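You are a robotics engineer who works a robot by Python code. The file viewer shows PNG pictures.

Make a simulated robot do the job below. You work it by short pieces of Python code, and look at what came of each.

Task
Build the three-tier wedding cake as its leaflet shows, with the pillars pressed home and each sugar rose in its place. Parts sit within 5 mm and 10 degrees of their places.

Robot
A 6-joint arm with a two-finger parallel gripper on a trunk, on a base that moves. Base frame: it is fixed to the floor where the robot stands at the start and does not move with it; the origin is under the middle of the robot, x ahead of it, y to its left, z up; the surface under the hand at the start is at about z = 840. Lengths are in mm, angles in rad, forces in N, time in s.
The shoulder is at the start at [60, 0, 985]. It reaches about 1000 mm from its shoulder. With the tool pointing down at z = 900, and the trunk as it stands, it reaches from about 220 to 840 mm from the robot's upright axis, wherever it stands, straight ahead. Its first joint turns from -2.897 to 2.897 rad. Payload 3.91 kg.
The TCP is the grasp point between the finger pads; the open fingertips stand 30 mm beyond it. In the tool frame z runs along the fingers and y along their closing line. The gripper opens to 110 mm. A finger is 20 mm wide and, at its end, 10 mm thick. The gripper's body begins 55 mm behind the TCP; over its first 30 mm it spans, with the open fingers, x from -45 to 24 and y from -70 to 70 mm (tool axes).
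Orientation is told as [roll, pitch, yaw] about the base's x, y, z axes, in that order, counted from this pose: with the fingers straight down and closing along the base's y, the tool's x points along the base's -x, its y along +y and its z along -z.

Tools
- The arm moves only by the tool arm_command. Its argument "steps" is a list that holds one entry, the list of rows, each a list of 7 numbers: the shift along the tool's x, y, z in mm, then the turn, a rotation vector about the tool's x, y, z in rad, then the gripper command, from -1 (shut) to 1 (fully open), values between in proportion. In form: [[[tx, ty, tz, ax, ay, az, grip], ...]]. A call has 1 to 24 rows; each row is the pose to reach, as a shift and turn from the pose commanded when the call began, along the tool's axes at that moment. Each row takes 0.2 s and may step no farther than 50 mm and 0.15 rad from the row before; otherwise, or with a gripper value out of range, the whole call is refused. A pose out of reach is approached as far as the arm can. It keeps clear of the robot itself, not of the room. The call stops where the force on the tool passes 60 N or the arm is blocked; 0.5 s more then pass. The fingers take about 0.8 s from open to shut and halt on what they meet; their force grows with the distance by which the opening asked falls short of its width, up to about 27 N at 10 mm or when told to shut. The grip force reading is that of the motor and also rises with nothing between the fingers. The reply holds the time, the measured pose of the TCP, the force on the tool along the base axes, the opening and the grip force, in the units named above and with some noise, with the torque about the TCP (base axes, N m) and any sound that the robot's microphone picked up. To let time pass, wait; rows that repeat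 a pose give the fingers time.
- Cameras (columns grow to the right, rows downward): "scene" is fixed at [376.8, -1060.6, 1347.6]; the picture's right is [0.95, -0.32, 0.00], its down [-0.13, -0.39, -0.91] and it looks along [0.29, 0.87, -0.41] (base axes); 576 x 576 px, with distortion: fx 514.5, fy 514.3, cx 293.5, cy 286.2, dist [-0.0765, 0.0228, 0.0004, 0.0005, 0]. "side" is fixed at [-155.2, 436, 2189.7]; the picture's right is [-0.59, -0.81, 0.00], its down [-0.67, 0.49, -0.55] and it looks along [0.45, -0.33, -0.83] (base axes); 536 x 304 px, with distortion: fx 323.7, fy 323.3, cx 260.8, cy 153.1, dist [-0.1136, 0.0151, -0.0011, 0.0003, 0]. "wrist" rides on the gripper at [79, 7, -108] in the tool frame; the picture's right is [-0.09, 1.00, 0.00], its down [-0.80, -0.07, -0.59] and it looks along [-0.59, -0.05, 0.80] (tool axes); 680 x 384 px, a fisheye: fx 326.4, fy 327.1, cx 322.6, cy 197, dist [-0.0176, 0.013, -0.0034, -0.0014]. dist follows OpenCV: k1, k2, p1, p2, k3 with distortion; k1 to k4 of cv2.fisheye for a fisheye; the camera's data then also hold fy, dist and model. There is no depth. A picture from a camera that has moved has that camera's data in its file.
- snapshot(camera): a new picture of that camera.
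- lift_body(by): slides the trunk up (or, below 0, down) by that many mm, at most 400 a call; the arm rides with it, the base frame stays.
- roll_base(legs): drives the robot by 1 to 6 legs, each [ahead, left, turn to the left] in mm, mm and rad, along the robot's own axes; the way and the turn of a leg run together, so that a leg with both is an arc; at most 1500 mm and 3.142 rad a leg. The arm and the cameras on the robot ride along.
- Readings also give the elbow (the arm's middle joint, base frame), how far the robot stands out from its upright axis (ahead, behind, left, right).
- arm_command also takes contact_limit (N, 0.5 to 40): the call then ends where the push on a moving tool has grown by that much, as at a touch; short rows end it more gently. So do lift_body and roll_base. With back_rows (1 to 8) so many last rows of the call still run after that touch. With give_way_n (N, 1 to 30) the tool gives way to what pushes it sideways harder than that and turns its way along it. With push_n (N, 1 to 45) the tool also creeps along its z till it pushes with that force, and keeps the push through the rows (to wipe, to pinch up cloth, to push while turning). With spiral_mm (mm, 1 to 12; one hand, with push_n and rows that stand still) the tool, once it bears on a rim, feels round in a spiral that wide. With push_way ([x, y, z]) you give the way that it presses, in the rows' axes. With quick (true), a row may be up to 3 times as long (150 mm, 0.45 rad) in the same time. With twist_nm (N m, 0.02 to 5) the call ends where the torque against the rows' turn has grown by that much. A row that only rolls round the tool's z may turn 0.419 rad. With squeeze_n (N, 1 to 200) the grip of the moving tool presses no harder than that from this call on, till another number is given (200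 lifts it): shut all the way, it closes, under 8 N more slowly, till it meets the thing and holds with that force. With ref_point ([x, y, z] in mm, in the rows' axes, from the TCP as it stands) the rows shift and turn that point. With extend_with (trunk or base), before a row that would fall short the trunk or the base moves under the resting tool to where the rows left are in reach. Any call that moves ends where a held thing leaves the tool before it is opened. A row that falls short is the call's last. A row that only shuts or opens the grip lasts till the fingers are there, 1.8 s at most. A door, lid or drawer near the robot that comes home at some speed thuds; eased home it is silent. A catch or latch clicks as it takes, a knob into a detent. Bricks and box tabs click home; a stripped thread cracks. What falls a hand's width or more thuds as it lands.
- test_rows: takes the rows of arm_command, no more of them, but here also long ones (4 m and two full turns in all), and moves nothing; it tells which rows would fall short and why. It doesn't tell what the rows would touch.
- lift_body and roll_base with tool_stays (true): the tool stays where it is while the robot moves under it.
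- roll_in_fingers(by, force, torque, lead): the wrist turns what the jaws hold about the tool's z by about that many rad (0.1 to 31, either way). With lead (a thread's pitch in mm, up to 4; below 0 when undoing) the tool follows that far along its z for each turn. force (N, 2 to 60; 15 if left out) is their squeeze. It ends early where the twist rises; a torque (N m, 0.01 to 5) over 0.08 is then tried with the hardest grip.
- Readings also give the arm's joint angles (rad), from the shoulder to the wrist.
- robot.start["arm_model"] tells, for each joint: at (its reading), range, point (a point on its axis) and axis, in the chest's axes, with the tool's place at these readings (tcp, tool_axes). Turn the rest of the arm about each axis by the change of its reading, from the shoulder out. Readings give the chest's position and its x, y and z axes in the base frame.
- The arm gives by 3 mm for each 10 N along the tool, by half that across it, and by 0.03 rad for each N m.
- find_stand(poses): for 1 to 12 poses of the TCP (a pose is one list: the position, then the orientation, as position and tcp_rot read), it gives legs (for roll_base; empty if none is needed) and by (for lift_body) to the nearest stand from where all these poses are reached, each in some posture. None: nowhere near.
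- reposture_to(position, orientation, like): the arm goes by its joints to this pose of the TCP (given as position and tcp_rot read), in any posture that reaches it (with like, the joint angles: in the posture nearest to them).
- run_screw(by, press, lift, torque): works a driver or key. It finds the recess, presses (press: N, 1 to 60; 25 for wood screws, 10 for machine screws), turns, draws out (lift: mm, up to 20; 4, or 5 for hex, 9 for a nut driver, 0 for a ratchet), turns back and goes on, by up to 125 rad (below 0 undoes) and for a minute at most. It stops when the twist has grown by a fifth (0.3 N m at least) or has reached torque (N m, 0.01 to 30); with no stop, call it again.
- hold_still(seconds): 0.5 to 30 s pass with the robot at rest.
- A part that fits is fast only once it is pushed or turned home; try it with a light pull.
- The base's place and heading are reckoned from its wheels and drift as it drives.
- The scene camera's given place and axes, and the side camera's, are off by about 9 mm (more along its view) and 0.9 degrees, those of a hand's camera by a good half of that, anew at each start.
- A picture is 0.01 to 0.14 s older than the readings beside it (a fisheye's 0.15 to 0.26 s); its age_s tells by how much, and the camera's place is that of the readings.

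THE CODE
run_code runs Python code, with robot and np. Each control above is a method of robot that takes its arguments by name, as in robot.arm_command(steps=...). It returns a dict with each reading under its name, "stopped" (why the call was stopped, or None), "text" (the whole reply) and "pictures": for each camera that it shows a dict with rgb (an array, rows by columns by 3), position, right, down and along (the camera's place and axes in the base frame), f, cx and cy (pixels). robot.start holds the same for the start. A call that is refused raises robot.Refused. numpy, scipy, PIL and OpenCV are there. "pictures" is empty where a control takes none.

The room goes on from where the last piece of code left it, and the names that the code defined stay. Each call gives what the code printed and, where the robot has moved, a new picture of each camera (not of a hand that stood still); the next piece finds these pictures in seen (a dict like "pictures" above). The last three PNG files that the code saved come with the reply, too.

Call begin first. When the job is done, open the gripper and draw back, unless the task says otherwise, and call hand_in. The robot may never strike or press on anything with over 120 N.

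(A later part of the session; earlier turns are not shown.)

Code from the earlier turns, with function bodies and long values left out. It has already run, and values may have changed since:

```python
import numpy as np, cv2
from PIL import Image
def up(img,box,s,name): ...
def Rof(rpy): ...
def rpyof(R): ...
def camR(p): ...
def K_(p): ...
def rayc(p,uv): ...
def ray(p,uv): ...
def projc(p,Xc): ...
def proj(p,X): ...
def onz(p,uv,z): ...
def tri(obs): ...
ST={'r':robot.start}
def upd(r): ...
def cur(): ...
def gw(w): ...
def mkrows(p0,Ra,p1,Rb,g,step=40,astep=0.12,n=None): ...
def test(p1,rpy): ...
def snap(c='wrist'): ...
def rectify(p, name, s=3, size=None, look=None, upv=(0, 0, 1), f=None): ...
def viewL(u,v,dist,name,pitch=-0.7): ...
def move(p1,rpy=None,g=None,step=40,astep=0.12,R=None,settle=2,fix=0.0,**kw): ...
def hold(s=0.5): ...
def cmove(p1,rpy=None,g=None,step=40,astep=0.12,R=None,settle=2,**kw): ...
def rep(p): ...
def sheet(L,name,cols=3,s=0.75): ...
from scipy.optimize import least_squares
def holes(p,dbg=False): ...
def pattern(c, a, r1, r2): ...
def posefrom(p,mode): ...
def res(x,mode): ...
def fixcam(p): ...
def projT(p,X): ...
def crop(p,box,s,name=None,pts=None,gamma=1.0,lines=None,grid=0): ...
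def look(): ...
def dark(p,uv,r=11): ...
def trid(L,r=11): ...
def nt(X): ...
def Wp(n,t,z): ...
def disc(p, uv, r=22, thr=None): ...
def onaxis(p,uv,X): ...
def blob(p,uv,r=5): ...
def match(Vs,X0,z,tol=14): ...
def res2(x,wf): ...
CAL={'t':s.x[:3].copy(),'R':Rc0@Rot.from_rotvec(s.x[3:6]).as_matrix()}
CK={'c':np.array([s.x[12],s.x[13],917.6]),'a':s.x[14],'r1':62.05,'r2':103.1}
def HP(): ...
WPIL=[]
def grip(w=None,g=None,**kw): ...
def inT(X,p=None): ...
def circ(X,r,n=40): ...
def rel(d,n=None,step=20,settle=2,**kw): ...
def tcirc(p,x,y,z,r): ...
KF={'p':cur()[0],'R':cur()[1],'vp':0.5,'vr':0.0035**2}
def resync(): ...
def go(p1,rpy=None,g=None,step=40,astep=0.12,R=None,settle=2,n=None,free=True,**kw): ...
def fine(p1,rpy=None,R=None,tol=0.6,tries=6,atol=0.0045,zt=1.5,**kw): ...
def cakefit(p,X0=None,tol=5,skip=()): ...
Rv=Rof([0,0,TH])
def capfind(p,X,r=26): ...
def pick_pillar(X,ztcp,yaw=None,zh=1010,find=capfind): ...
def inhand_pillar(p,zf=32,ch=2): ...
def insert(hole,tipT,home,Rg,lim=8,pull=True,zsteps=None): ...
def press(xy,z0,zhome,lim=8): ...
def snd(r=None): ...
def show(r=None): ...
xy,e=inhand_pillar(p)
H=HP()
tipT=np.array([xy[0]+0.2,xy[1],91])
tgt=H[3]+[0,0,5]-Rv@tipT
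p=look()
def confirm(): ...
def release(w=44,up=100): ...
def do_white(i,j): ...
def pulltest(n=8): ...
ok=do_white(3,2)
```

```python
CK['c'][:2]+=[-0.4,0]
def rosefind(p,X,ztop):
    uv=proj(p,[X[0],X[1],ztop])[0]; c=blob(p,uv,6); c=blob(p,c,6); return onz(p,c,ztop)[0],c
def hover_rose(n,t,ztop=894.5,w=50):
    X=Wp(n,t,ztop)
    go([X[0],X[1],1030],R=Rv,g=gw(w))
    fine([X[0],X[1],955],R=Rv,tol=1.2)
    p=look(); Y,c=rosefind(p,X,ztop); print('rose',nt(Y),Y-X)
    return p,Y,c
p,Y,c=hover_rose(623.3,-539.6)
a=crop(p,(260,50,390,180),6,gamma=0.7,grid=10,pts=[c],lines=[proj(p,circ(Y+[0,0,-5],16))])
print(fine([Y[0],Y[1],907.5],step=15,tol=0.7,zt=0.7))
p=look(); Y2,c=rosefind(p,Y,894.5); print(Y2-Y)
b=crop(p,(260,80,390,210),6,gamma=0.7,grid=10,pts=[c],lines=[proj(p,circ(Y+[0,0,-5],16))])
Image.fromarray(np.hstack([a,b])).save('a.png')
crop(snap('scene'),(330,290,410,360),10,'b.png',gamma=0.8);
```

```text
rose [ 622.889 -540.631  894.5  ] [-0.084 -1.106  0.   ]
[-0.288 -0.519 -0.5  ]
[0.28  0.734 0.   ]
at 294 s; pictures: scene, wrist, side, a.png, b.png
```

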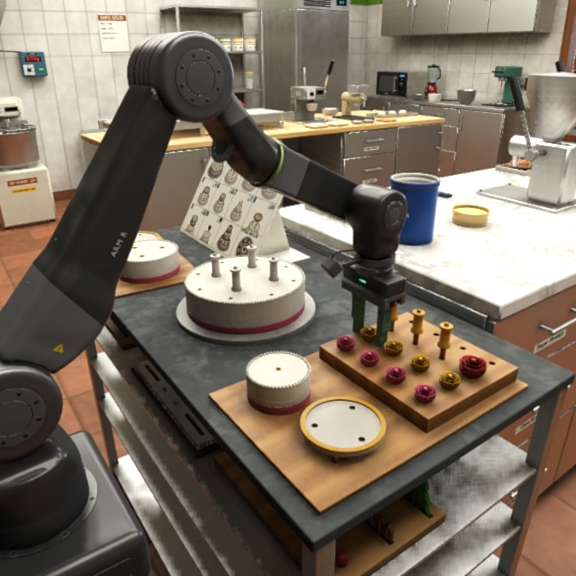

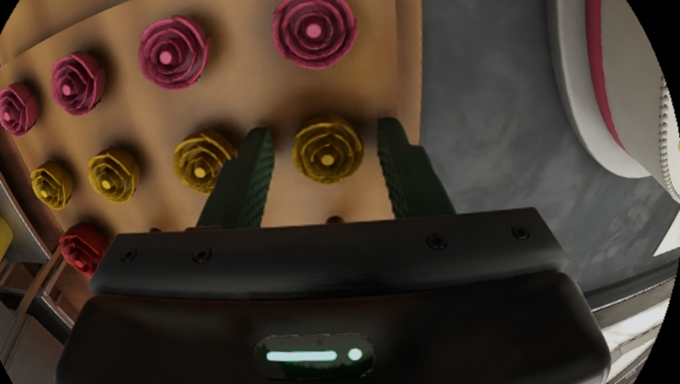

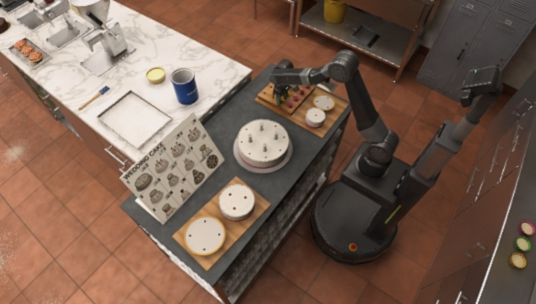

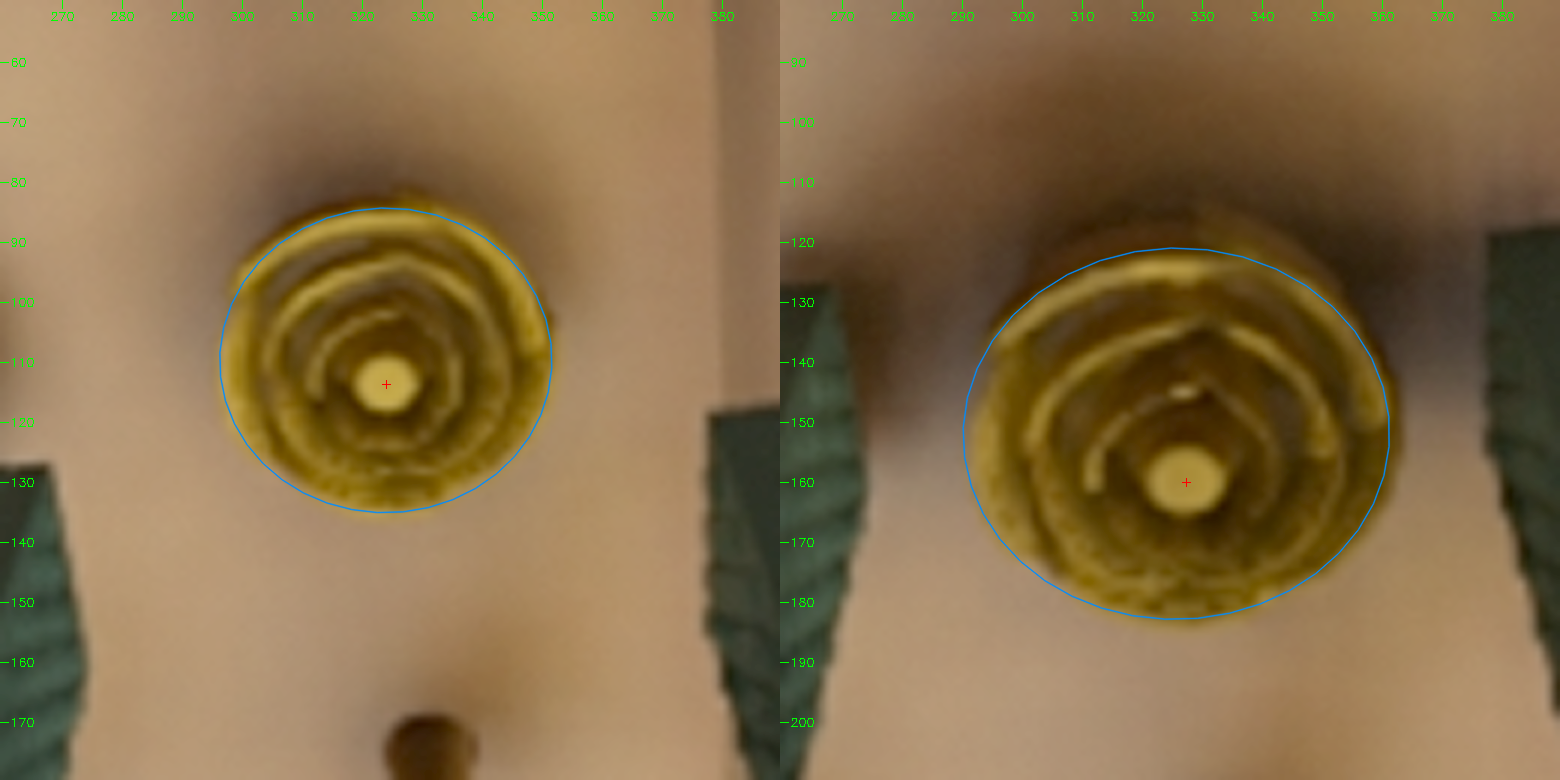

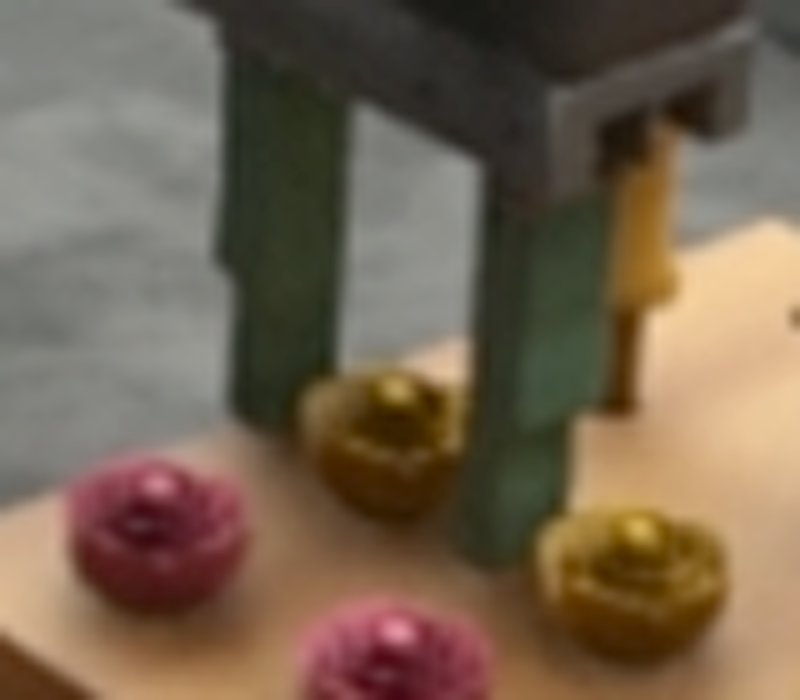

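```python
go(KF['p']+[0.2,0.7,0]); 
grip(g=-1,squeeze_n=7); show(); hold(); show()
p0=look(); c0=blob(p0,(325,160),7); print(c0)
go(KF['p']+[0,0,60],step=8,free=False); show(); snd()
p=look(); c1=blob(p,c0,7); print(c1)
crop(p,(260,60,390,210),6,'a.png',gamma=0.7,grid=10,pts=[c1]);
sc=snap('scene'); crop(sc,(330,260,410,360),9,'b.png',gamma=0.8,grid=10);
```

```text
t 296.3 pos [754.7, -329.1, 908.0] rot [0.003, 0.002, 0.296] F [0.8, -0.2, 1.1] T [0.01, 0.02, 0.01] w 31.3 gf 6.4 
t 296.8 pos [754.7, -329.1, 908.1] rot [0.003, 0.002, 0.296] F [-0.4, 0.2, 0.4] T [0.02, 0.01, -0.01] w 31.2 gf 5.8 
[324.273 157.62 ]
t 299.4 pos [756.6, -330.3, 967.1] rot [0.003, 0.002, 0.296] F [-1.3, 0.3, -0.2] T [0.01, 0.01, -0.02] w 31.2 gf 6.1 
    {'mean force': [-0.34, 0.18, 0.11]}
[324.261 157.635]
at 300 s; pictures: scene, wrist, side, a.png, b.png
```

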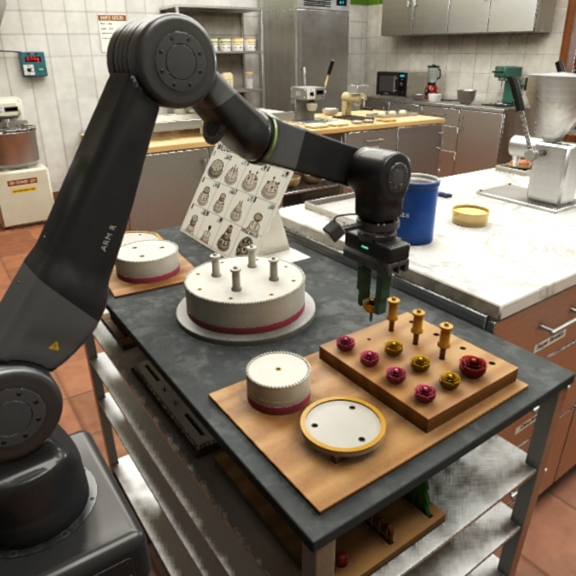

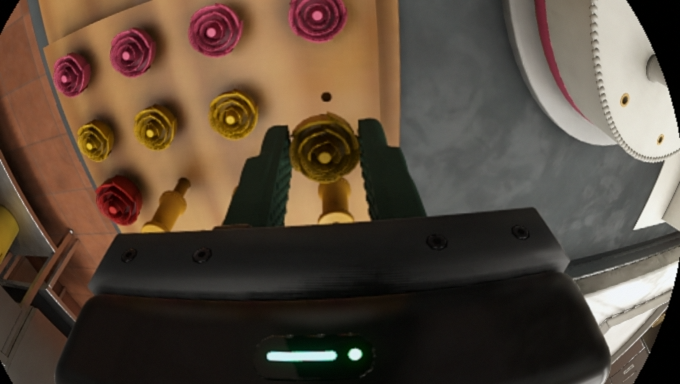

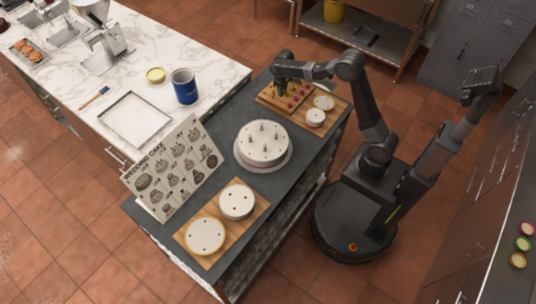

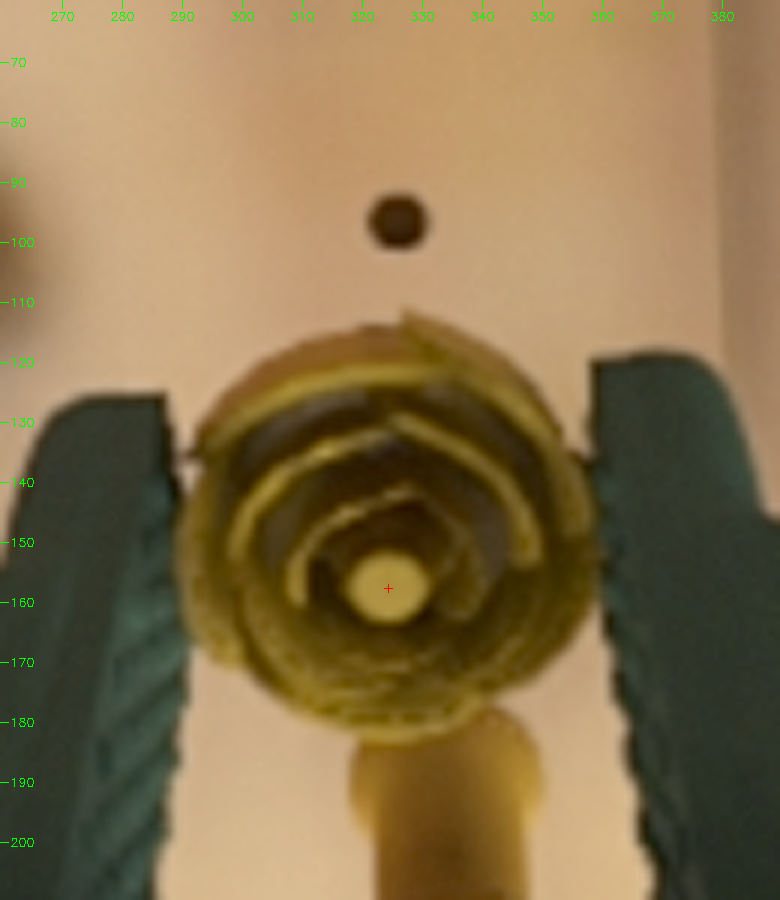

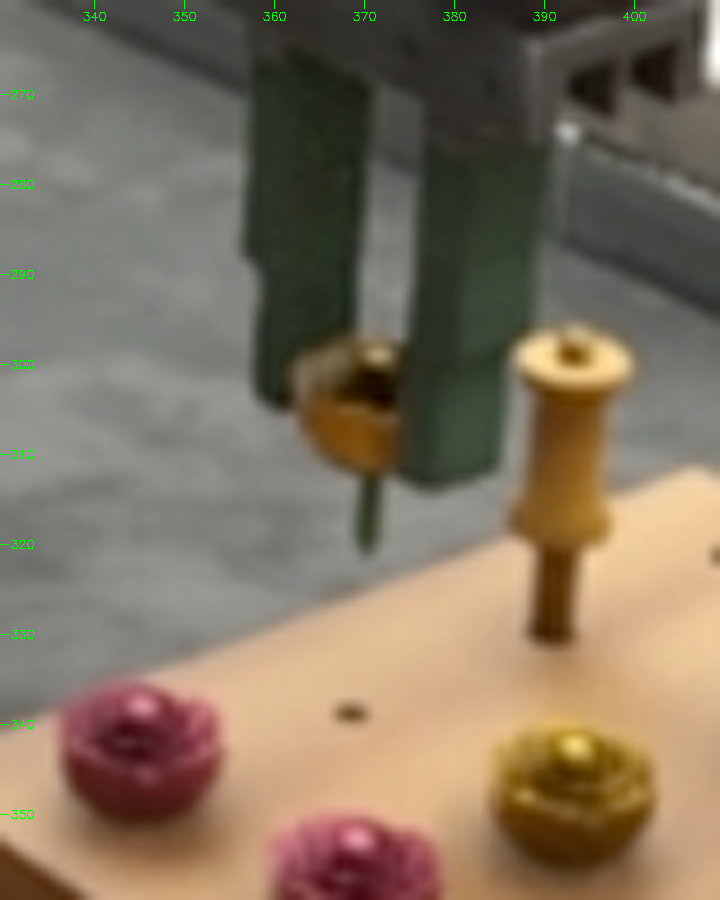

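```python
def pixT(p,uv,z):
    d=rayc(p,uv)@CAL['R'].T; return (CAL['t']+d*((z-CAL['t'][2])/d[:,2])[:,None])
def sight_hole(Hj,name='a.png'):
    p=look(); p['tcp']=KF['p'].copy(); p['R']=KF['R'].copy(); fixcam(p)
    uv=proj(p,Hj)[0]; h=holes(p); d=np.linalg.norm(h[:,:2]-uv,axis=1)
    if d.min()<5: c=h[d.argmin(),:2]
    else:
        c=dark(p,uv,12); print('fallback')
    Y=onz(p,c,Hj[2])[0]
    crop(p,(270,70,380,200),5,name,gamma=0.8,grid=10,pts=[c,uv])
    return Y,p
def put_rose(Hj,tipT,zbot,safe=1050):
    go([KF['p'][0],KF['p'][1],max(safe,KF['p'][2])],step=30)
    tgt=Hj-Rv@tipT
    go([tgt[0],tgt[1],max(safe,KF['p'][2])],R=Rv)
    fine(tgt+[0,0,30],R=Rv,tol=1.0,tries=3)
    Y,p=sight_hole(Hj); print('hole seen',Y-Hj); assert np.linalg.norm(Y-Hj)<3
    tgt=Y-KF['R']@tipT
    go(tgt+[0,0,4],free=False,step=15)
    r=go(tgt+[0,0,-12],step=2,contact_limit=2.5,free=False); show(); snd()
    if r['stopped']: return False,tgt
    r=go([tgt[0],tgt[1],Hj[2]+zbot-3],step=2,contact_limit=3,free=False); show(); snd()
    return True,tgt
bT=pixT(p,c1,13.5)[0]; print(bT)
tipT=np.array([bT[0],bT[1],59.5]); H=HP()
ok,tgt=put_rose(H[11],tipT,33.5)
```

```text
[-0.333 -0.181 13.5  ]
hole seen [ 0.796 -1.556  0.   ]
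t 310.5 pos [685.1, -52.8, 965.4] rot [0.001, 0.002, 0.303] F [-0.2, 0.6, 0.5] T [0.05, 0.02, 0.04] w 31.2 gf 5.8 
    {'mean force': [0.15, 0.65, 0.22]}
STOPPED stopped in row 7: the force on the tool changed by as much as was asked; the commanded pose now lies on the row's line, as far along as the tool got
t 312.5 pos [685.0, -55.4, 953.2] rot [0.005, 0.001, 0.303] F [-0.2, 3.5, -1.4] T [0.14, -0.01, -0.01] w 31.2 gf 5.5 STOP
at 312 s; pictures: scene, wrist, side, a.png
```

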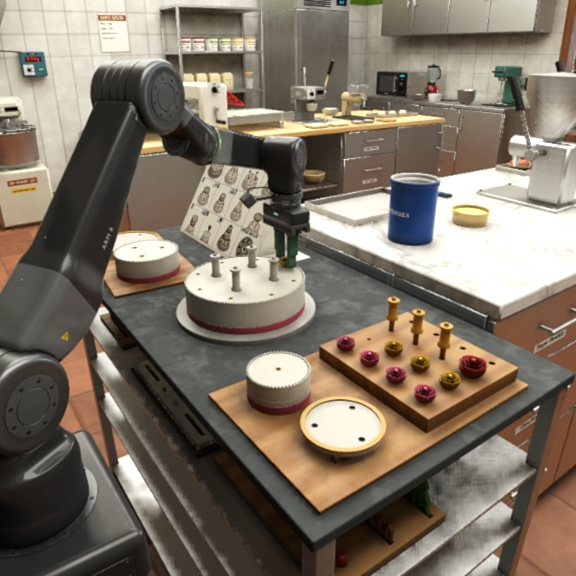

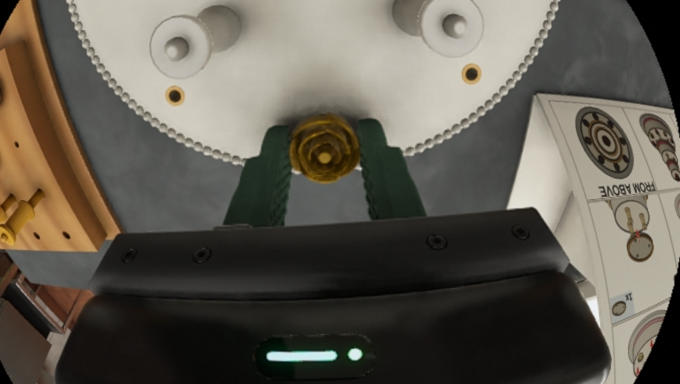

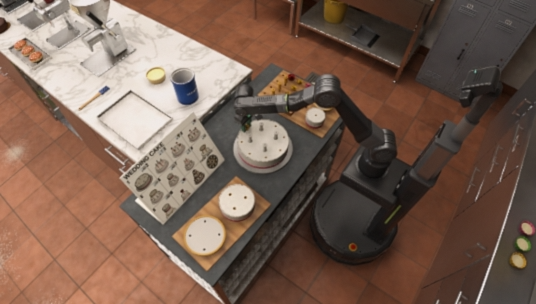

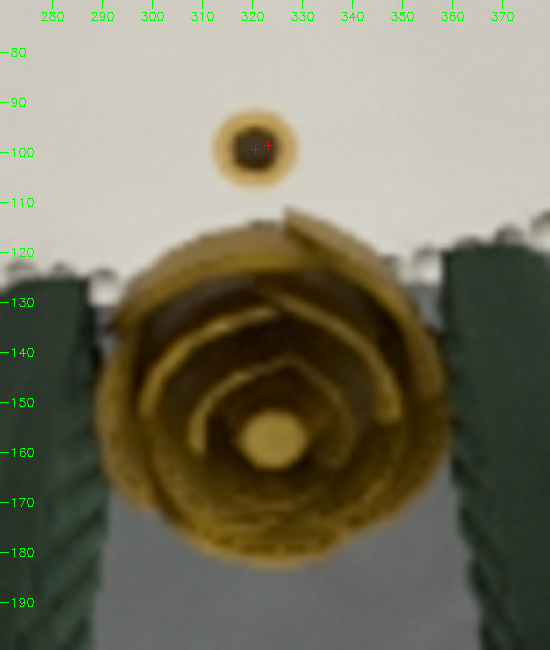

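```python
hold(); show(); snd()
r=go(KF['p']+[0,1.0,-5],step=1,contact_limit=4,free=False); show(); snd()
hold(); show(); snd()
grip(48); show(); snd(); resync()
go(KF['p']+[0,0,60],step=20)
p=look()
Y,c=rosefind(p,H[11],917.6+20); print(Y-H[11])
crop(p,(260,50,390,180),6,'a.png',gamma=0.8,grid=10,pts=[c,proj(p,H[11]+[0,0,20])[0]],lines=[proj(p,circ(H[11]+[0,0,15],16))]);
sc=snap('scene'); crop(sc,(190,235,320,315),9,'b.png',gamma=0.9);
```

```text
t 313.0 pos [685.1, -55.5, 953.5] rot [0.005, 0.001, 0.303] F [-2.2, 2.8, -0.4] T [0.13, 0.05, 0.0] w 31.3 gf 6.1 
    {'mean force': [-0.77, 3.08, -1.26]}
STOPPED stopped in row 6: the force on the tool changed by as much as was asked; the commanded pose now lies on the row's line, as far along as the tool got
t 314.7 pos [685.8, -53.6, 951.9] rot [0.002, 0.002, 0.304] F [-0.6, -1.4, 0.1] T [-0.01, 0.04, 0.0] w 31.2 gf 6.0 STOP
t 315.2 pos [684.5, -54.7, 951.8] rot [0.002, 0.002, 0.304] F [0.0, -0.4, -0.6] T [0.02, 0.0, -0.01] w 31.2 gf 5.7 
    {'mean force': [-0.21, 0.09, 0.34]}
t 316.6 pos [684.8, -55.1, 951.8] rot [0.0, 0.002, 0.304] F [-0.5, 0.0, -0.6] T [0.01, -0.01, -0.01] w 48.7 gf 0.2 
    {'mean force': [-0.46, 0.23, 0.03]}
[ 0.569 -1.921 20.   ]
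at 319 s; pictures: scene, wrist, side, a.png, b.png
```

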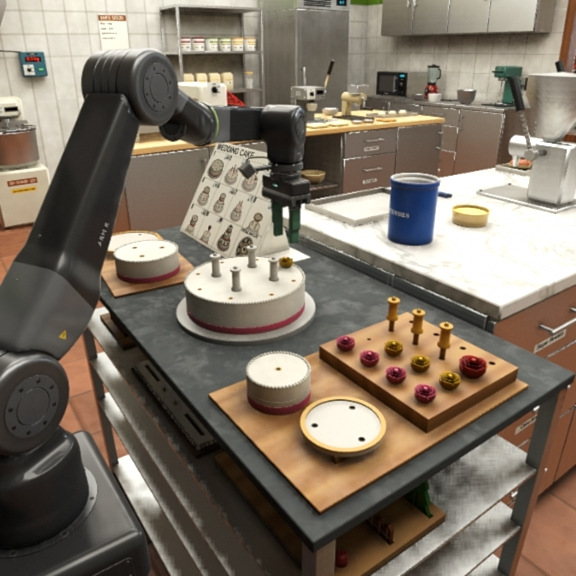

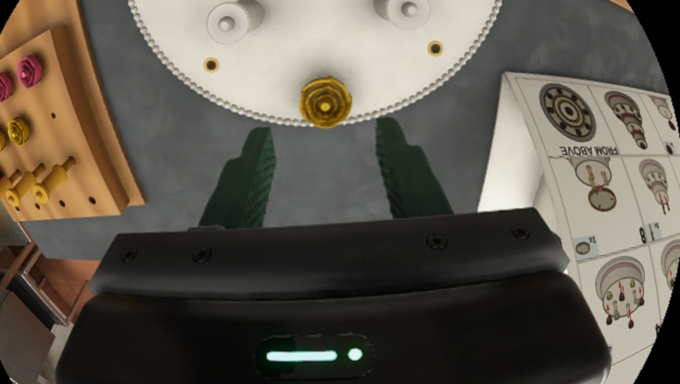

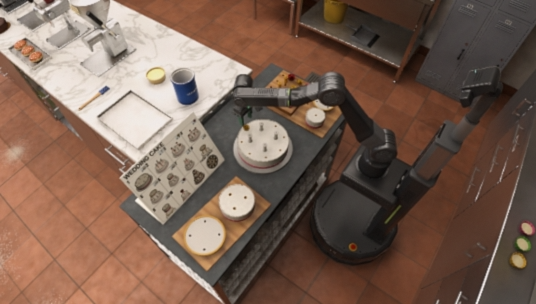

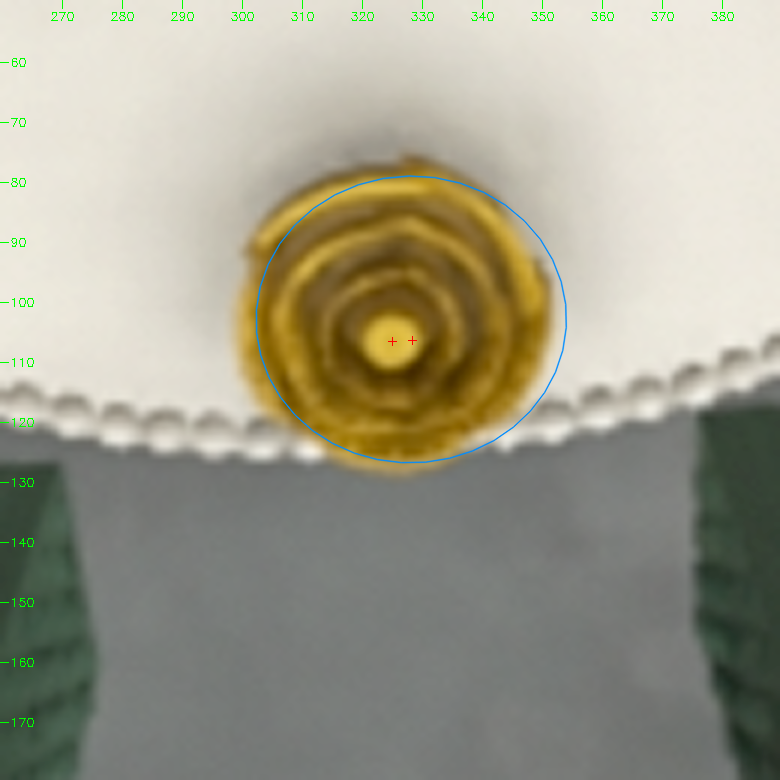

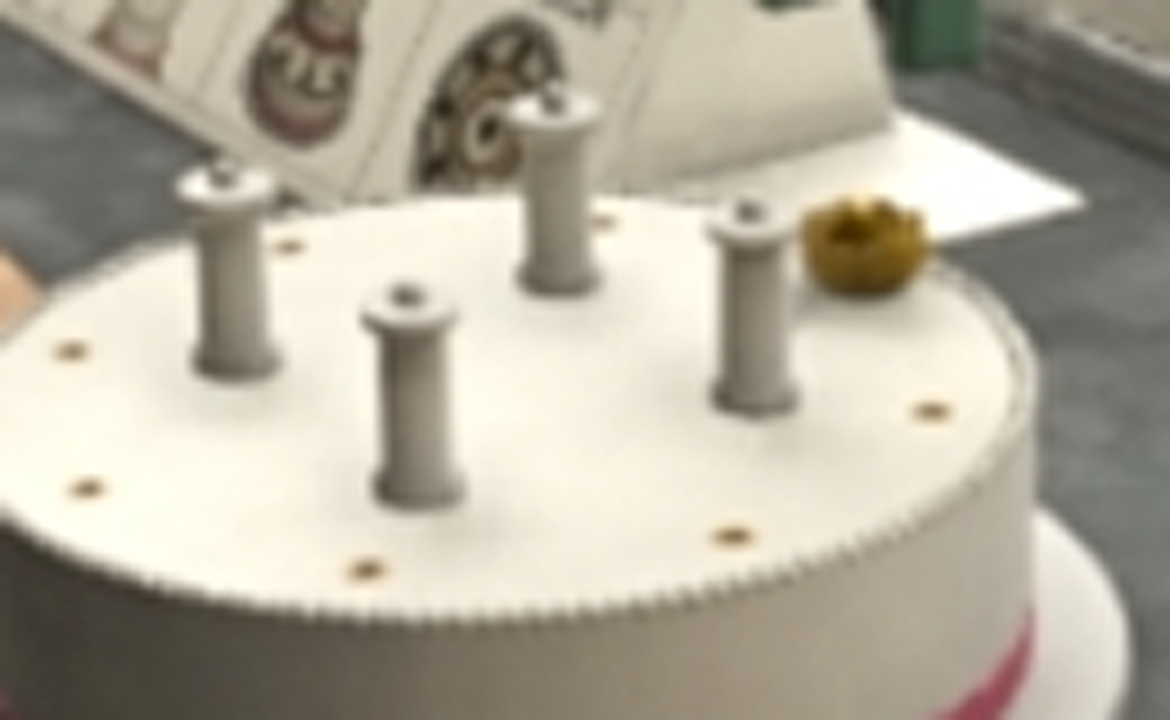

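```python
def pick_rose(n,t,ztop=894.5,w=50,zg=907.7,wr=(28,35)):
    p,Y,c=hover_rose(n,t,ztop,w); assert np.linalg.norm(Y-Wp(n,t,ztop))<3
    fine([Y[0],Y[1],zg+8],step=15,tol=1.0,tries=2)
    p=look(); Y2,c=rosefind(p,Y,ztop); d=(Y2-p['tcp'])[:2]
    go([KF['p'][0]+0.6*d[0],KF['p'][1]+0.6*d[1],zg],free=True)
    zc=0.5*(KF['p'][2]+cur()[0][2])
    grip(g=-1,squeeze_n=7); hold(); show(); assert wr[0]<ST['r']['gripper_width']<wr[1]
    p0=look(); c0=blob(p0,projT(p0,[0,0,zc-ztop])[0],8); c0=blob(p0,c0,7)
    go(KF['p']+[0,0,60],step=8,free=False); resync()
    p=look(); c1=blob(p,c0,7); bT=pixT(p,c1,zc-ztop)[0]; print('bud',c0,c1,bT,'w',p['w'])
    assert np.linalg.norm(c1-c0)<2 and wr[0]<p['w']<wr[1]
    return np.array([bT[0],bT[1],zc-874.5+26]),zc-874.5
def seat_release(Hj,zbot,w=48,hb=20):
    for i in range(3):
        hold(); F=np.array(ST['r']['mean force'])
        if ST['r']['position'][2]<Hj[2]+zbot+1.5 and i>0: break
        r=go(KF['p']+[*np.clip(0.3*F[:2],-1,1),-5],step=1,contact_limit=4,free=False); show(); snd()
    dz=ST['r']['position'][2]-Hj[2]-zbot; print('depth error',dz); assert dz<2.5
    grip(w); resync(); go(KF['p']+[0,0,70],step=20)
    p=look(); Y,c=rosefind(p,Hj,Hj[2]+hb); print('placed',Y-Hj); return p
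def do_rose(n,t,j):
    tipT,zbot=pick_rose(n,t); H=HP()
    ok,tgt=put_rose(H[j],tipT,zbot)
    if not ok: print('snag'); return False
    seat_release(H[j],zbot); return True
for n,t,j in [(623.2,-600,5),(623.2,-660,9),(623.2,-720,7)]:
    if not do_rose(n,t,j): break
```

```text
rose [ 623.801 -600.058  894.5  ] [0.591 0.125 0.   ]
t 330.9 pos [774.1, -385.1, 908.3] rot [-0.003, 0.0, 0.297] F [0.3, -1.8, 1.9] T [0.0, 0.03, 0.02] w 31.4 gf 7.2 
bud [324.274 158.21 ] [324.432 158.302] [-0.466 -0.119 13.139] w 31.4
hole seen [ 1.    -0.318  0.   ]
STOPPED stopped in row 6: the force on the tool changed by as much as was asked; the commanded pose now lies on the row's line, as far along as the tool got
t 343.6 pos [555.6, 14.1, 974.1] rot [0.001, -0.003, 0.307] F [-0.7, 0.5, 0.4] T [-0.01, -0.01, -0.01] w 31.4 gf 6.9 STOP
snag
at 344 s; pictures: scene, wrist, side, a.png
```

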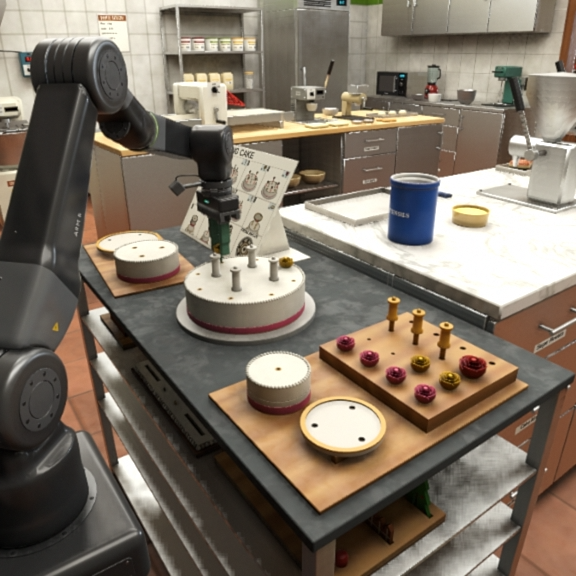

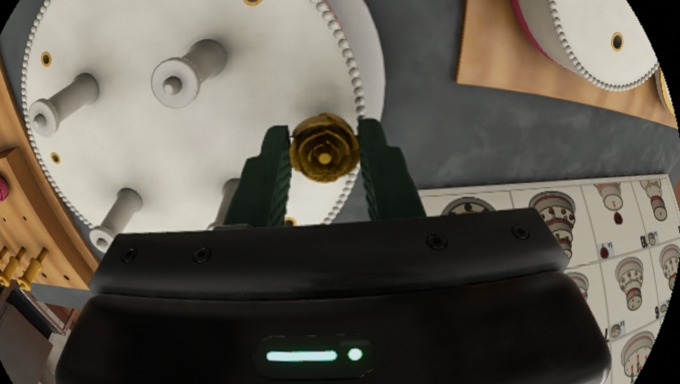

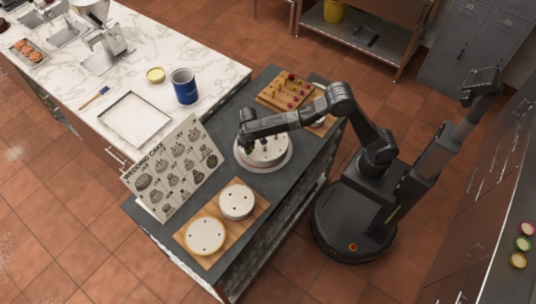

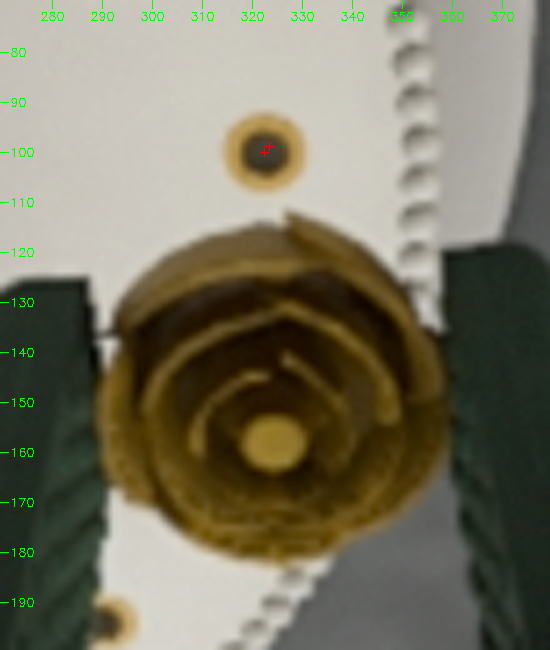

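```python
def enter_rose(Hj,tipT,zbot,tries=5):
    for k in range(tries):
        tgt=Hj-KF['R']@tipT
        fine(tgt+[0,0,28],tol=1.0,tries=2)
        Y,p=sight_hole(Hj); 
        q=dict(p); q['tcp'],q['R']=cur(); fixcam(q); Ym=onz(q,proj(p,Y),Hj[2])[0]
        print('hole seen (filtered, measured pose)',Y-Hj,Ym-Hj); assert np.linalg.norm(Y-Hj)<3.5
        Y=0.35*Y+0.65*Ym
        tgt=Y-KF['R']@tipT
        go(tgt+[0,0,5],step=15); go(tgt+[0,0,3])
        r=go(tgt+[0,0,-12],step=2,contact_limit=3,free=False); show(); snd(); print('  off',cur()[0]-tgt)
        if not r['stopped'] or cur()[0][2]<tgt[2]-7: break
        go(KF['p']+[0,0,10],step=5)
    else: return False,tgt
    F=np.array(ST['r'].get('mean force',[0,0,0]))
    r=go([tgt[0]+0.2*F[0],tgt[1]+0.2*F[1],Hj[2]+zbot-3],step=2,contact_limit=3,free=False); show(); snd()
    return True,tgt
def put_rose(Hj,tipT,zbot,safe=1050):
    go([KF['p'][0],KF['p'][1],max(safe,KF['p'][2])],step=30)
    tgt=Hj-Rv@tipT
    go([tgt[0],tgt[1],max(safe,KF['p'][2])],R=Rv)
    go(tgt+[0,0,32],R=Rv)
    return enter_rose(Hj,tipT,zbot)
H=HP(); tipT=np.array([-0.47,-0.12,59.1]); zbot=33.1
go(KF['p']+[0,0,10],step=5)
p=look(); print(blob(p,(324,158),7))
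ok,tgt=enter_rose(H[5],tipT,zbot)
if ok: seat_release(H[5],zbot)
```

```text
[324.277 158.449]
hole seen (filtered, measured pose) [ 0.088 -0.897  0.   ] [ 0.097 -1.107  0.   ]
t 351.0 pos [554.5, 14.5, 962.1] rot [0.0, -0.004, 0.305] F [1.5, 0.1, 0.6] T [-0.02, -0.06, -0.01] w 31.4 gf 7.5 
    {'mean force': [0.99, -0.29, 0.17]}
  off [ -1.003  -0.038 -14.598]
STOPPED stopped in row 8: the force on the tool changed by as much as was asked; the commanded pose now lies on the row's line, as far along as the tool got
t 353.2 pos [556.1, 14.7, 951.3] rot [0.003, 0.004, 0.304] F [-0.1, -0.4, 0.2] T [-0.03, -0.01, 0.01] w 31.4 gf 7.6 STOP
STOPPED stopped in row 4: the force on the tool changed by as much as was asked; the commanded pose now lies on the row's line, as far along as the tool got
t 355.1 pos [556.2, 14.3, 951.3] rot [0.005, 0.003, 0.306] F [-1.3, -0.4, 0.6] T [0.02, 0.0, 0.03] w 31.4 gf 6.9 STOP
depth error 0.5999999999999304
placed [ 1.602 -0.197 20.   ]
at 358 s; pictures: scene, wrist, side, a.png
```

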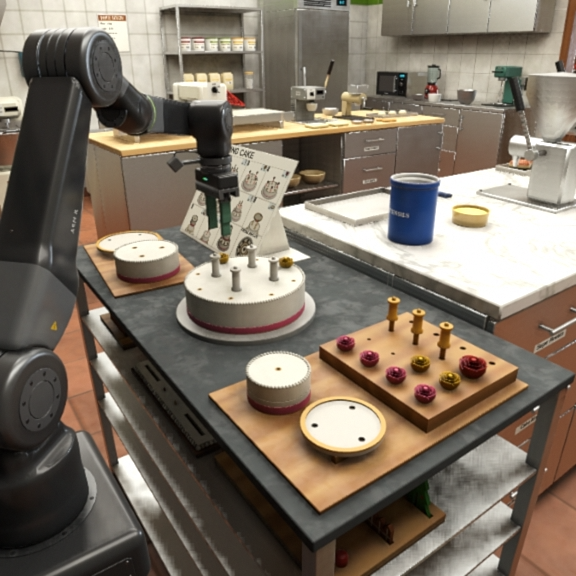

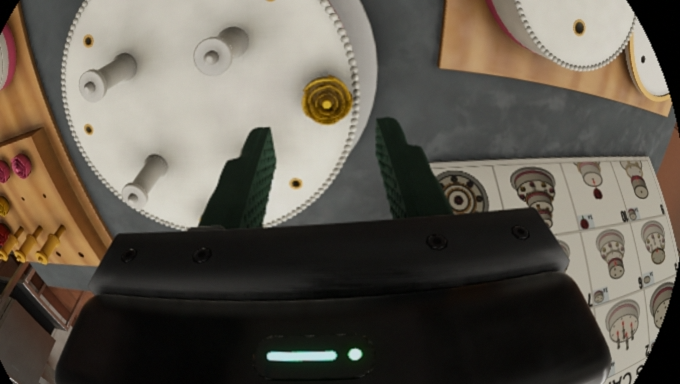

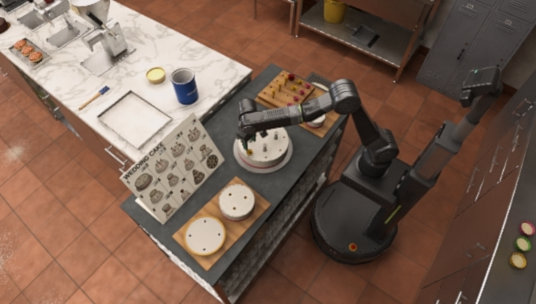

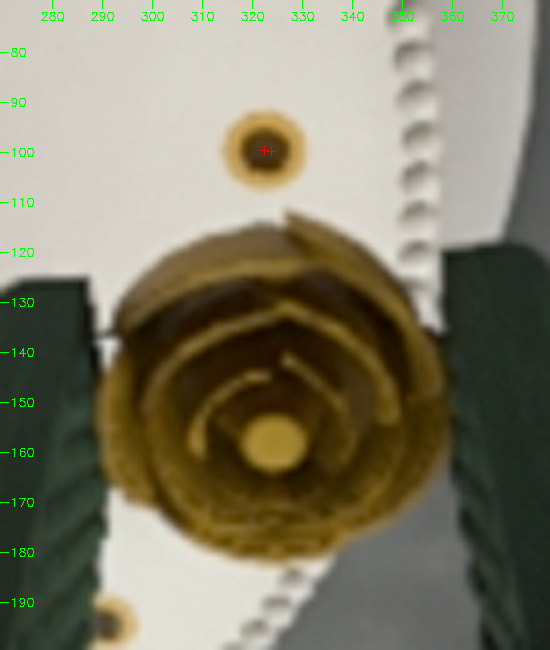

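```python
CK['c'][:2]+=[0.3,-0.6]
for n,t,j in [(623.2,-660,9),(623.2,-720,7)]:
    if not do_rose(n,t,j): break
```

```text
rose [ 624.175 -660.096  894.5  ] [0.959 0.2   0.   ]
t 370.8 pos [791.8, -443.3, 908.6] rot [-0.003, 0.0, 0.303] F [-0.7, 0.0, -0.3] T [-0.02, 0.03, 0.01] w 31.6 gf 4.9 
bud [324.4   159.589] [324.456 159.578] [-1.33  -0.176 13.506] w 31.6
hole seen (filtered, measured pose) [-1.031  0.113  0.   ] [-0.774  0.415  0.   ]
STOPPED stopped in row 10: the force on the tool changed by as much as was asked; the commanded pose now lies on the row's line, as far along as the tool got
t 384.8 pos [614.8, -183.6, 966.0] rot [0.003, -0.001, 0.301] F [-0.6, 1.7, -0.9] T [0.03, 0.06, -0.02] w 31.6 gf 4.8 STOP
    {'mean force': [-0.39, 1.78, 1.04]}
  off [  0.36   -1.547 -11.105]
STOPPED stopped in row 10: the force on the tool changed by as much as was asked; the commanded pose now lies on the row's line, as far along as the tool got
t 387.2 pos [615.9, -182.8, 951.5] rot [0.002, -0.003, 0.301] F [-0.2, 0.7, 0.0] T [0.01, 0.0, -0.01] w 31.6 gf 5.2 STOP
STOPPED stopped in row 4: the force on the tool changed by as much as was asked; the commanded pose now lies on the row's line, as far along as the tool got
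t 389.0 pos [616.4, -182.8, 951.5] rot [0.003, -0.003, 0.301] F [-0.8, 0.5, -1.0] T [0.03, 0.01, -0.01] w 31.6 gf 5.0 STOP
depth error 0.3937386171301114
placed [ 0.895  0.182 20.   ]
rose [ 623.924 -719.881  894.5  ] [0.655 0.33  0.   ]
t 404.1 pos [811.3, -499.6, 908.6] rot [-0.004, 0.002, 0.304] F [0.4, -1.0, 0.2] T [-0.01, -0.01, 0.0] w 31.5 gf 5.7 
bud [323.917 152.954] [323.716 152.799] [ 2.246 -0.21  13.262] w 31.5
hole seen (filtered, measured pose) [-0.455 -0.678  0.   ] [0.053 0.54  0.   ]
t 419.7 pos [488.9, -113.2, 966.4] rot [0.0, 0.0, 0.303] F [-0.1, 0.2, 0.3] T [0.0, -0.02, -0.03] w 31.5 gf 5.7 
    {'mean force': [-0.08, 0.08, -0.16]}
  off [ -0.981  -0.538 -10.462]
STOPPED stopped in row 9: the force on the tool changed by as much as was asked; the commanded pose now lies on the row's line, as far along as the tool got
t 422.0 pos [489.4, -113.2, 952.2] rot [0.0, 0.0, 0.303] F [-0.9, 0.5, 0.3] T [-0.02, 0.01, 0.0] w 31.5 gf 5.8 STOP
STOPPED stopped in row 4: the force on the tool changed by as much as was asked; the commanded pose now lies on the row's line, as far along as the tool got
t 423.9 pos [489.5, -113.0, 952.2] rot [0.0, 0.0, 0.303] F [0.5, -0.6, -0.7] T [0.02, -0.01, -0.01] w 31.5 gf 5.6 STOP
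depth error 1.4384874755251076
placed [-0.012  0.149 20.   ]
at 427 s; pictures: scene, wrist, side, a.png
```

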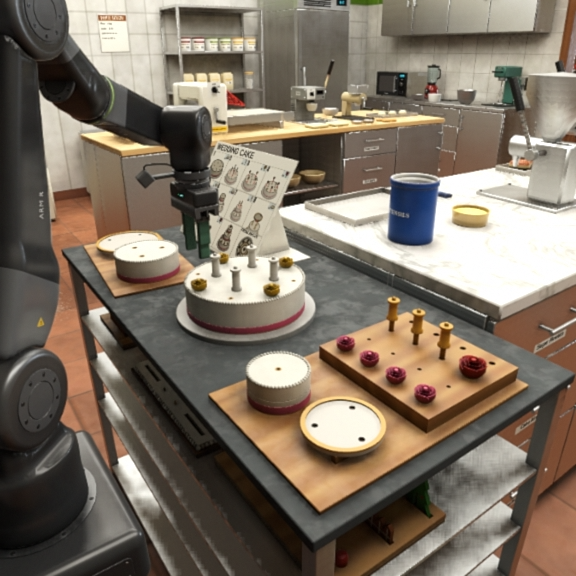

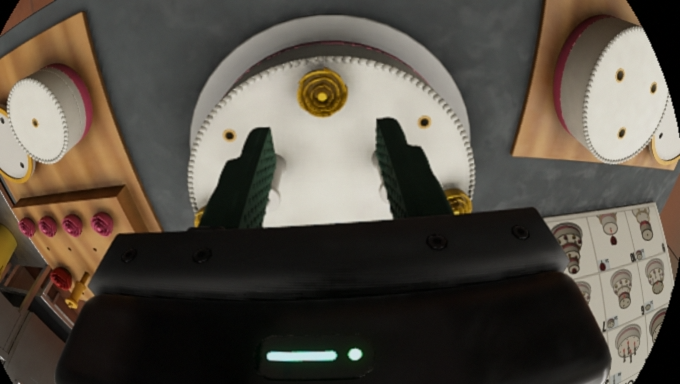

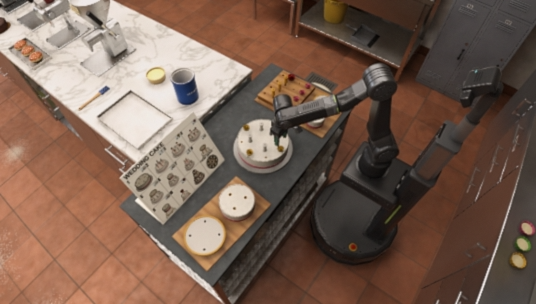

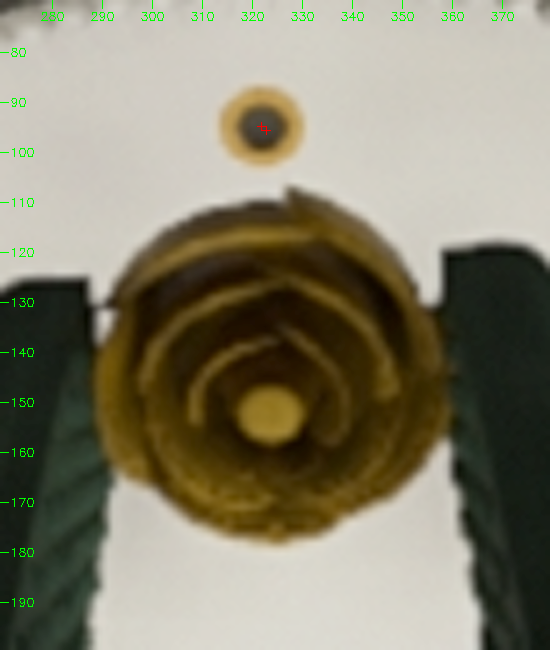

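```python
for n,t,j in [(567.8,-540,4),(567.8,-600,10)]:
    if not do_rose(n,t,j): break
```

```text
rose [ 569.106 -539.953  894.5  ] [1.232 0.435 0.   ]
t 437.8 pos [702.6, -344.6, 909.3] rot [0.002, 0.002, 0.305] F [1.8, 0.6, 2.6] T [-0.01, -0.05, 0.0] w 31.4 gf 5.5 
bud [324.19  155.793] [324.301 155.544] [ 0.129 -0.121 14.533] w 31.4
hole seen (filtered, measured pose) [-0.045 -0.303  0.   ] [0.806 0.007 0.   ]
STOPPED stopped in row 10: the force on the tool changed by as much as was asked; the commanded pose now lies on the row's line, as far along as the tool got
t 451.9 pos [633.0, 8.6, 963.8] rot [-0.004, -0.005, 0.304] F [0.5, -1.5, -1.1] T [-0.1, 0.02, -0.02] w 31.4 gf 5.1 STOP
    {'mean force': [1.12, -2.53, 1.47]}
  off [ -2.373   1.044 -14.333]
STOPPED stopped in row 9: the force on the tool changed by as much as was asked; the commanded pose now lies on the row's line, as far along as the tool got
t 454.2 pos [636.7, 7.6, 953.4] rot [0.0, -0.005, 0.304] F [-0.2, 0.4, 1.0] T [-0.01, -0.02, 0.01] w 31.4 gf 5.4 STOP
STOPPED stopped in row 4: the force on the tool changed by as much as was asked; the commanded pose now lies on the row's line, as far along as the tool got
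t 456.0 pos [636.8, 7.4, 953.4] rot [0.0, -0.005, 0.304] F [0.0, 0.8, 0.6] T [0.01, 0.0, -0.01] w 31.4 gf 5.3 STOP
depth error 1.2667959495618106
placed [-0.202  0.765 20.   ]
rose [ 567.75  -599.668  894.5  ] [-0.147  0.302  0.   ]
t 470.3 pos [720.9, -401.9, 907.9] rot [0.002, 0.004, 0.304] F [-0.2, -0.2, 0.2] T [0.01, 0.0, -0.03] w 31.3 gf 5.9 
bud [324.23  155.469] [324.181 155.346] [ 1.139 -0.1   12.946] w 31.3
hole seen (filtered, measured pose) [-1.     0.061  0.   ] [-1.169 -0.378  0.   ]
t 483.7 pos [677.2, -132.4, 965.2] rot [-0.003, -0.006, 0.303] F [-0.7, 0.2, 0.0] T [0.01, 0.0, 0.01] w 31.3 gf 6.1 
    {'mean force': [-0.16, 0.21, -0.14]}
  off [ -0.146  -0.778 -11.349]
STOPPED stopped in row 9: the force on the tool changed by as much as was asked; the commanded pose now lies on the row's line, as far along as the tool got
t 486.1 pos [677.2, -130.6, 951.5] rot [-0.003, -0.006, 0.303] F [-0.3, 0.1, 0.2] T [0.0, 0.03, -0.01] w 31.3 gf 6.4 STOP
STOPPED stopped in row 5: the force on the tool changed by as much as was asked; the commanded pose now lies on the row's line, as far along as the tool got
t 488.1 pos [676.9, -131.0, 952.6] rot [-0.004, -0.008, 0.304] F [2.2, -0.9, 0.3] T [-0.03, -0.09, 0.01] w 31.3 gf 6.3 STOP
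STOPPED stopped in row 3: the force on the tool changed by as much as was asked; the commanded pose now lies on the row's line, as far along as the tool got
t 489.8 pos [677.5, -131.8, 950.8] rot [-0.005, -0.008, 0.304] F [1.5, -1.4, 0.7] T [-0.03, -0.09, -0.01] w 31.3 gf 6.0 STOP
depth error 0.2536688774596314
placed [-0.282  0.841 20.   ]
at 493 s; pictures: scene, wrist, side, a.png
```

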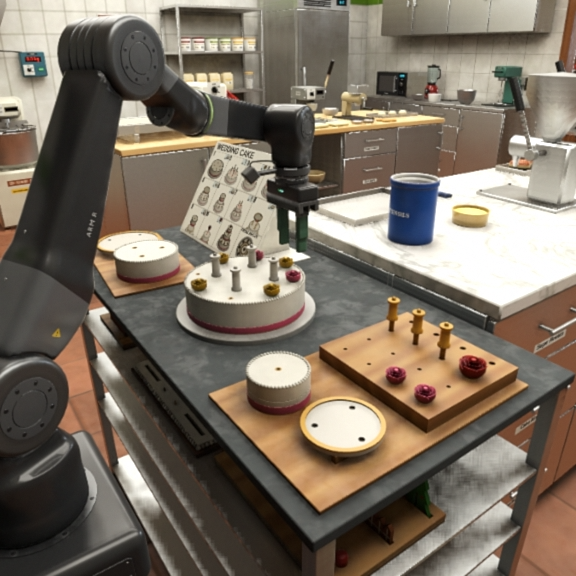

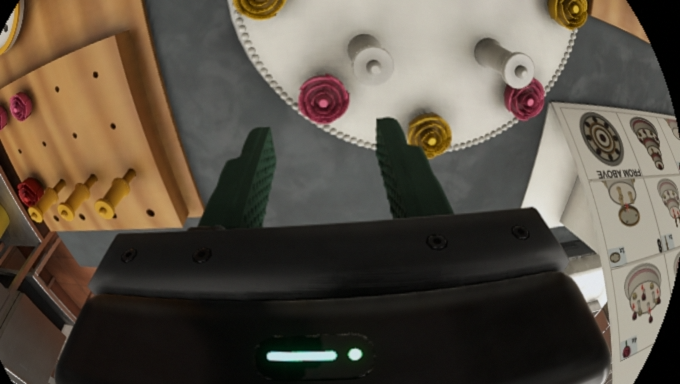

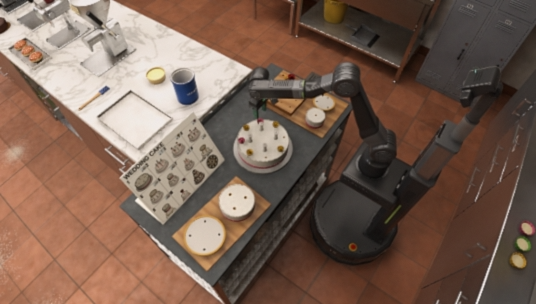

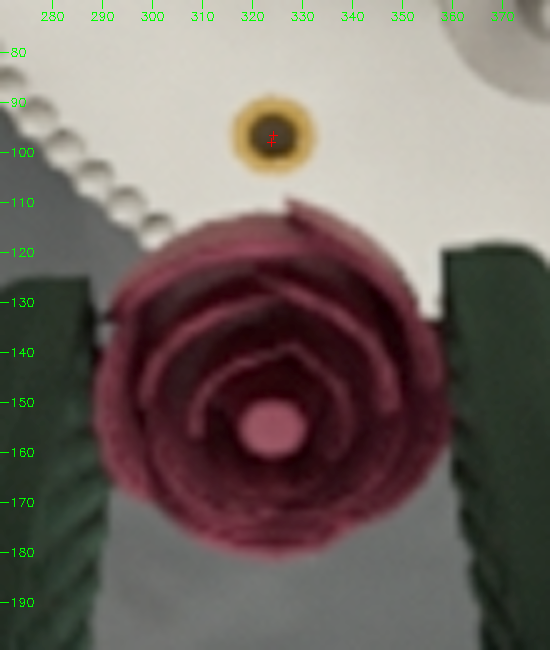

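```python
for n,t,j in [(567.8,-660,6),(567.8,-720,8)]:
    if not do_rose(n,t,j): break
else:
    go(Wp(545,-255,1100),R=Rv,g=1.0); p=look(); crop(p,(160,0,490,230),4,'a.png')
```

```text
rose [ 566.535 -659.748  894.5  ] [-1.283 -0.137  0.   ]
t 506.6 pos [738.1, -460.7, 907.9] rot [0.003, 0.001, 0.307] F [0.9, 0.0, 2.3] T [-0.02, -0.03, 0.03] w 31.6 gf 5.4 
bud [324.388 157.884] [324.439 157.899] [-0.552 -0.12  13.636] w 31.6
hole seen (filtered, measured pose) [ 0.408 -0.255  0.   ] [-0.575 -0.494  0.   ]
t 521.8 pos [494.2, -35.4, 963.7] rot [-0.001, 0.001, 0.302] F [0.2, 0.1, 0.5] T [0.03, 0.01, -0.02] w 31.6 gf 5.7 
    {'mean force': [-0.08, 0.0, 0.17]}
  off [ -0.492   0.127 -13.537]
STOPPED stopped in row 8: the force on the tool changed by as much as was asked; the commanded pose now lies on the row's line, as far along as the tool got
t 523.9 pos [496.1, -36.1, 951.6] rot [0.0, 0.0, 0.302] F [-0.2, 3.8, 0.8] T [0.12, -0.02, -0.01] w 31.6 gf 6.1 STOP
STOPPED stopped in row 5: the force on the tool changed by as much as was asked; the commanded pose now lies on the row's line, as far along as the tool got
t 526.0 pos [496.1, -35.8, 951.6] rot [-0.003, 0.001, 0.302] F [-0.3, -1.0, 0.6] T [-0.03, 0.02, 0.01] w 31.6 gf 6.0 STOP
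depth error 0.36367465887087747
placed [ 0.025 -0.368 20.   ]
rose [ 567.407 -720.271  894.5  ] [-0.294 -0.376  0.   ]
t 540.9 pos [755.9, -516.8, 907.7] rot [0.006, -0.001, 0.303] F [-0.1, -0.5, 2.5] T [0.02, -0.01, 0.02] w 31.0 gf 5.2 
bud [324.566 160.644] [324.544 160.775] [-1.653 -0.166 13.016] w 31.0
hole seen (filtered, measured pose) [-0.534  1.185  0.   ] [-0.892  0.524  0.   ]
t 556.1 pos [535.3, -176.1, 964.9] rot [-0.001, 0.003, 0.307] F [-0.8, 1.0, -0.3] T [0.02, 0.03, 0.01] w 31.0 gf 5.2 
    {'mean force': [-0.07, 1.67, 0.69]}
  off [ -0.329  -2.097 -11.713]
STOPPED stopped in row 10: the force on the tool changed by as much as was asked; the commanded pose now lies on the row's line, as far along as the tool got
t 558.6 pos [535.8, -175.2, 952.1] rot [-0.003, 0.003, 0.307] F [0.2, -0.3, -0.1] T [0.05, -0.01, 0.0] w 31.0 gf 5.5 STOP
STOPPED stopped in row 4: the force on the tool changed by as much as was asked; the commanded pose now lies on the row's line, as far along as the tool got
t 560.4 pos [533.9, -176.1, 951.3] rot [-0.003, 0.001, 0.307] F [0.0, -0.1, 1.6] T [-0.01, 0.0, -0.01] w 31.0 gf 4.7 STOP
depth error 0.5843056601539729
placed [-0.769  0.55  20.   ]
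at 565 s; pictures: scene, wrist, side, a.png
```

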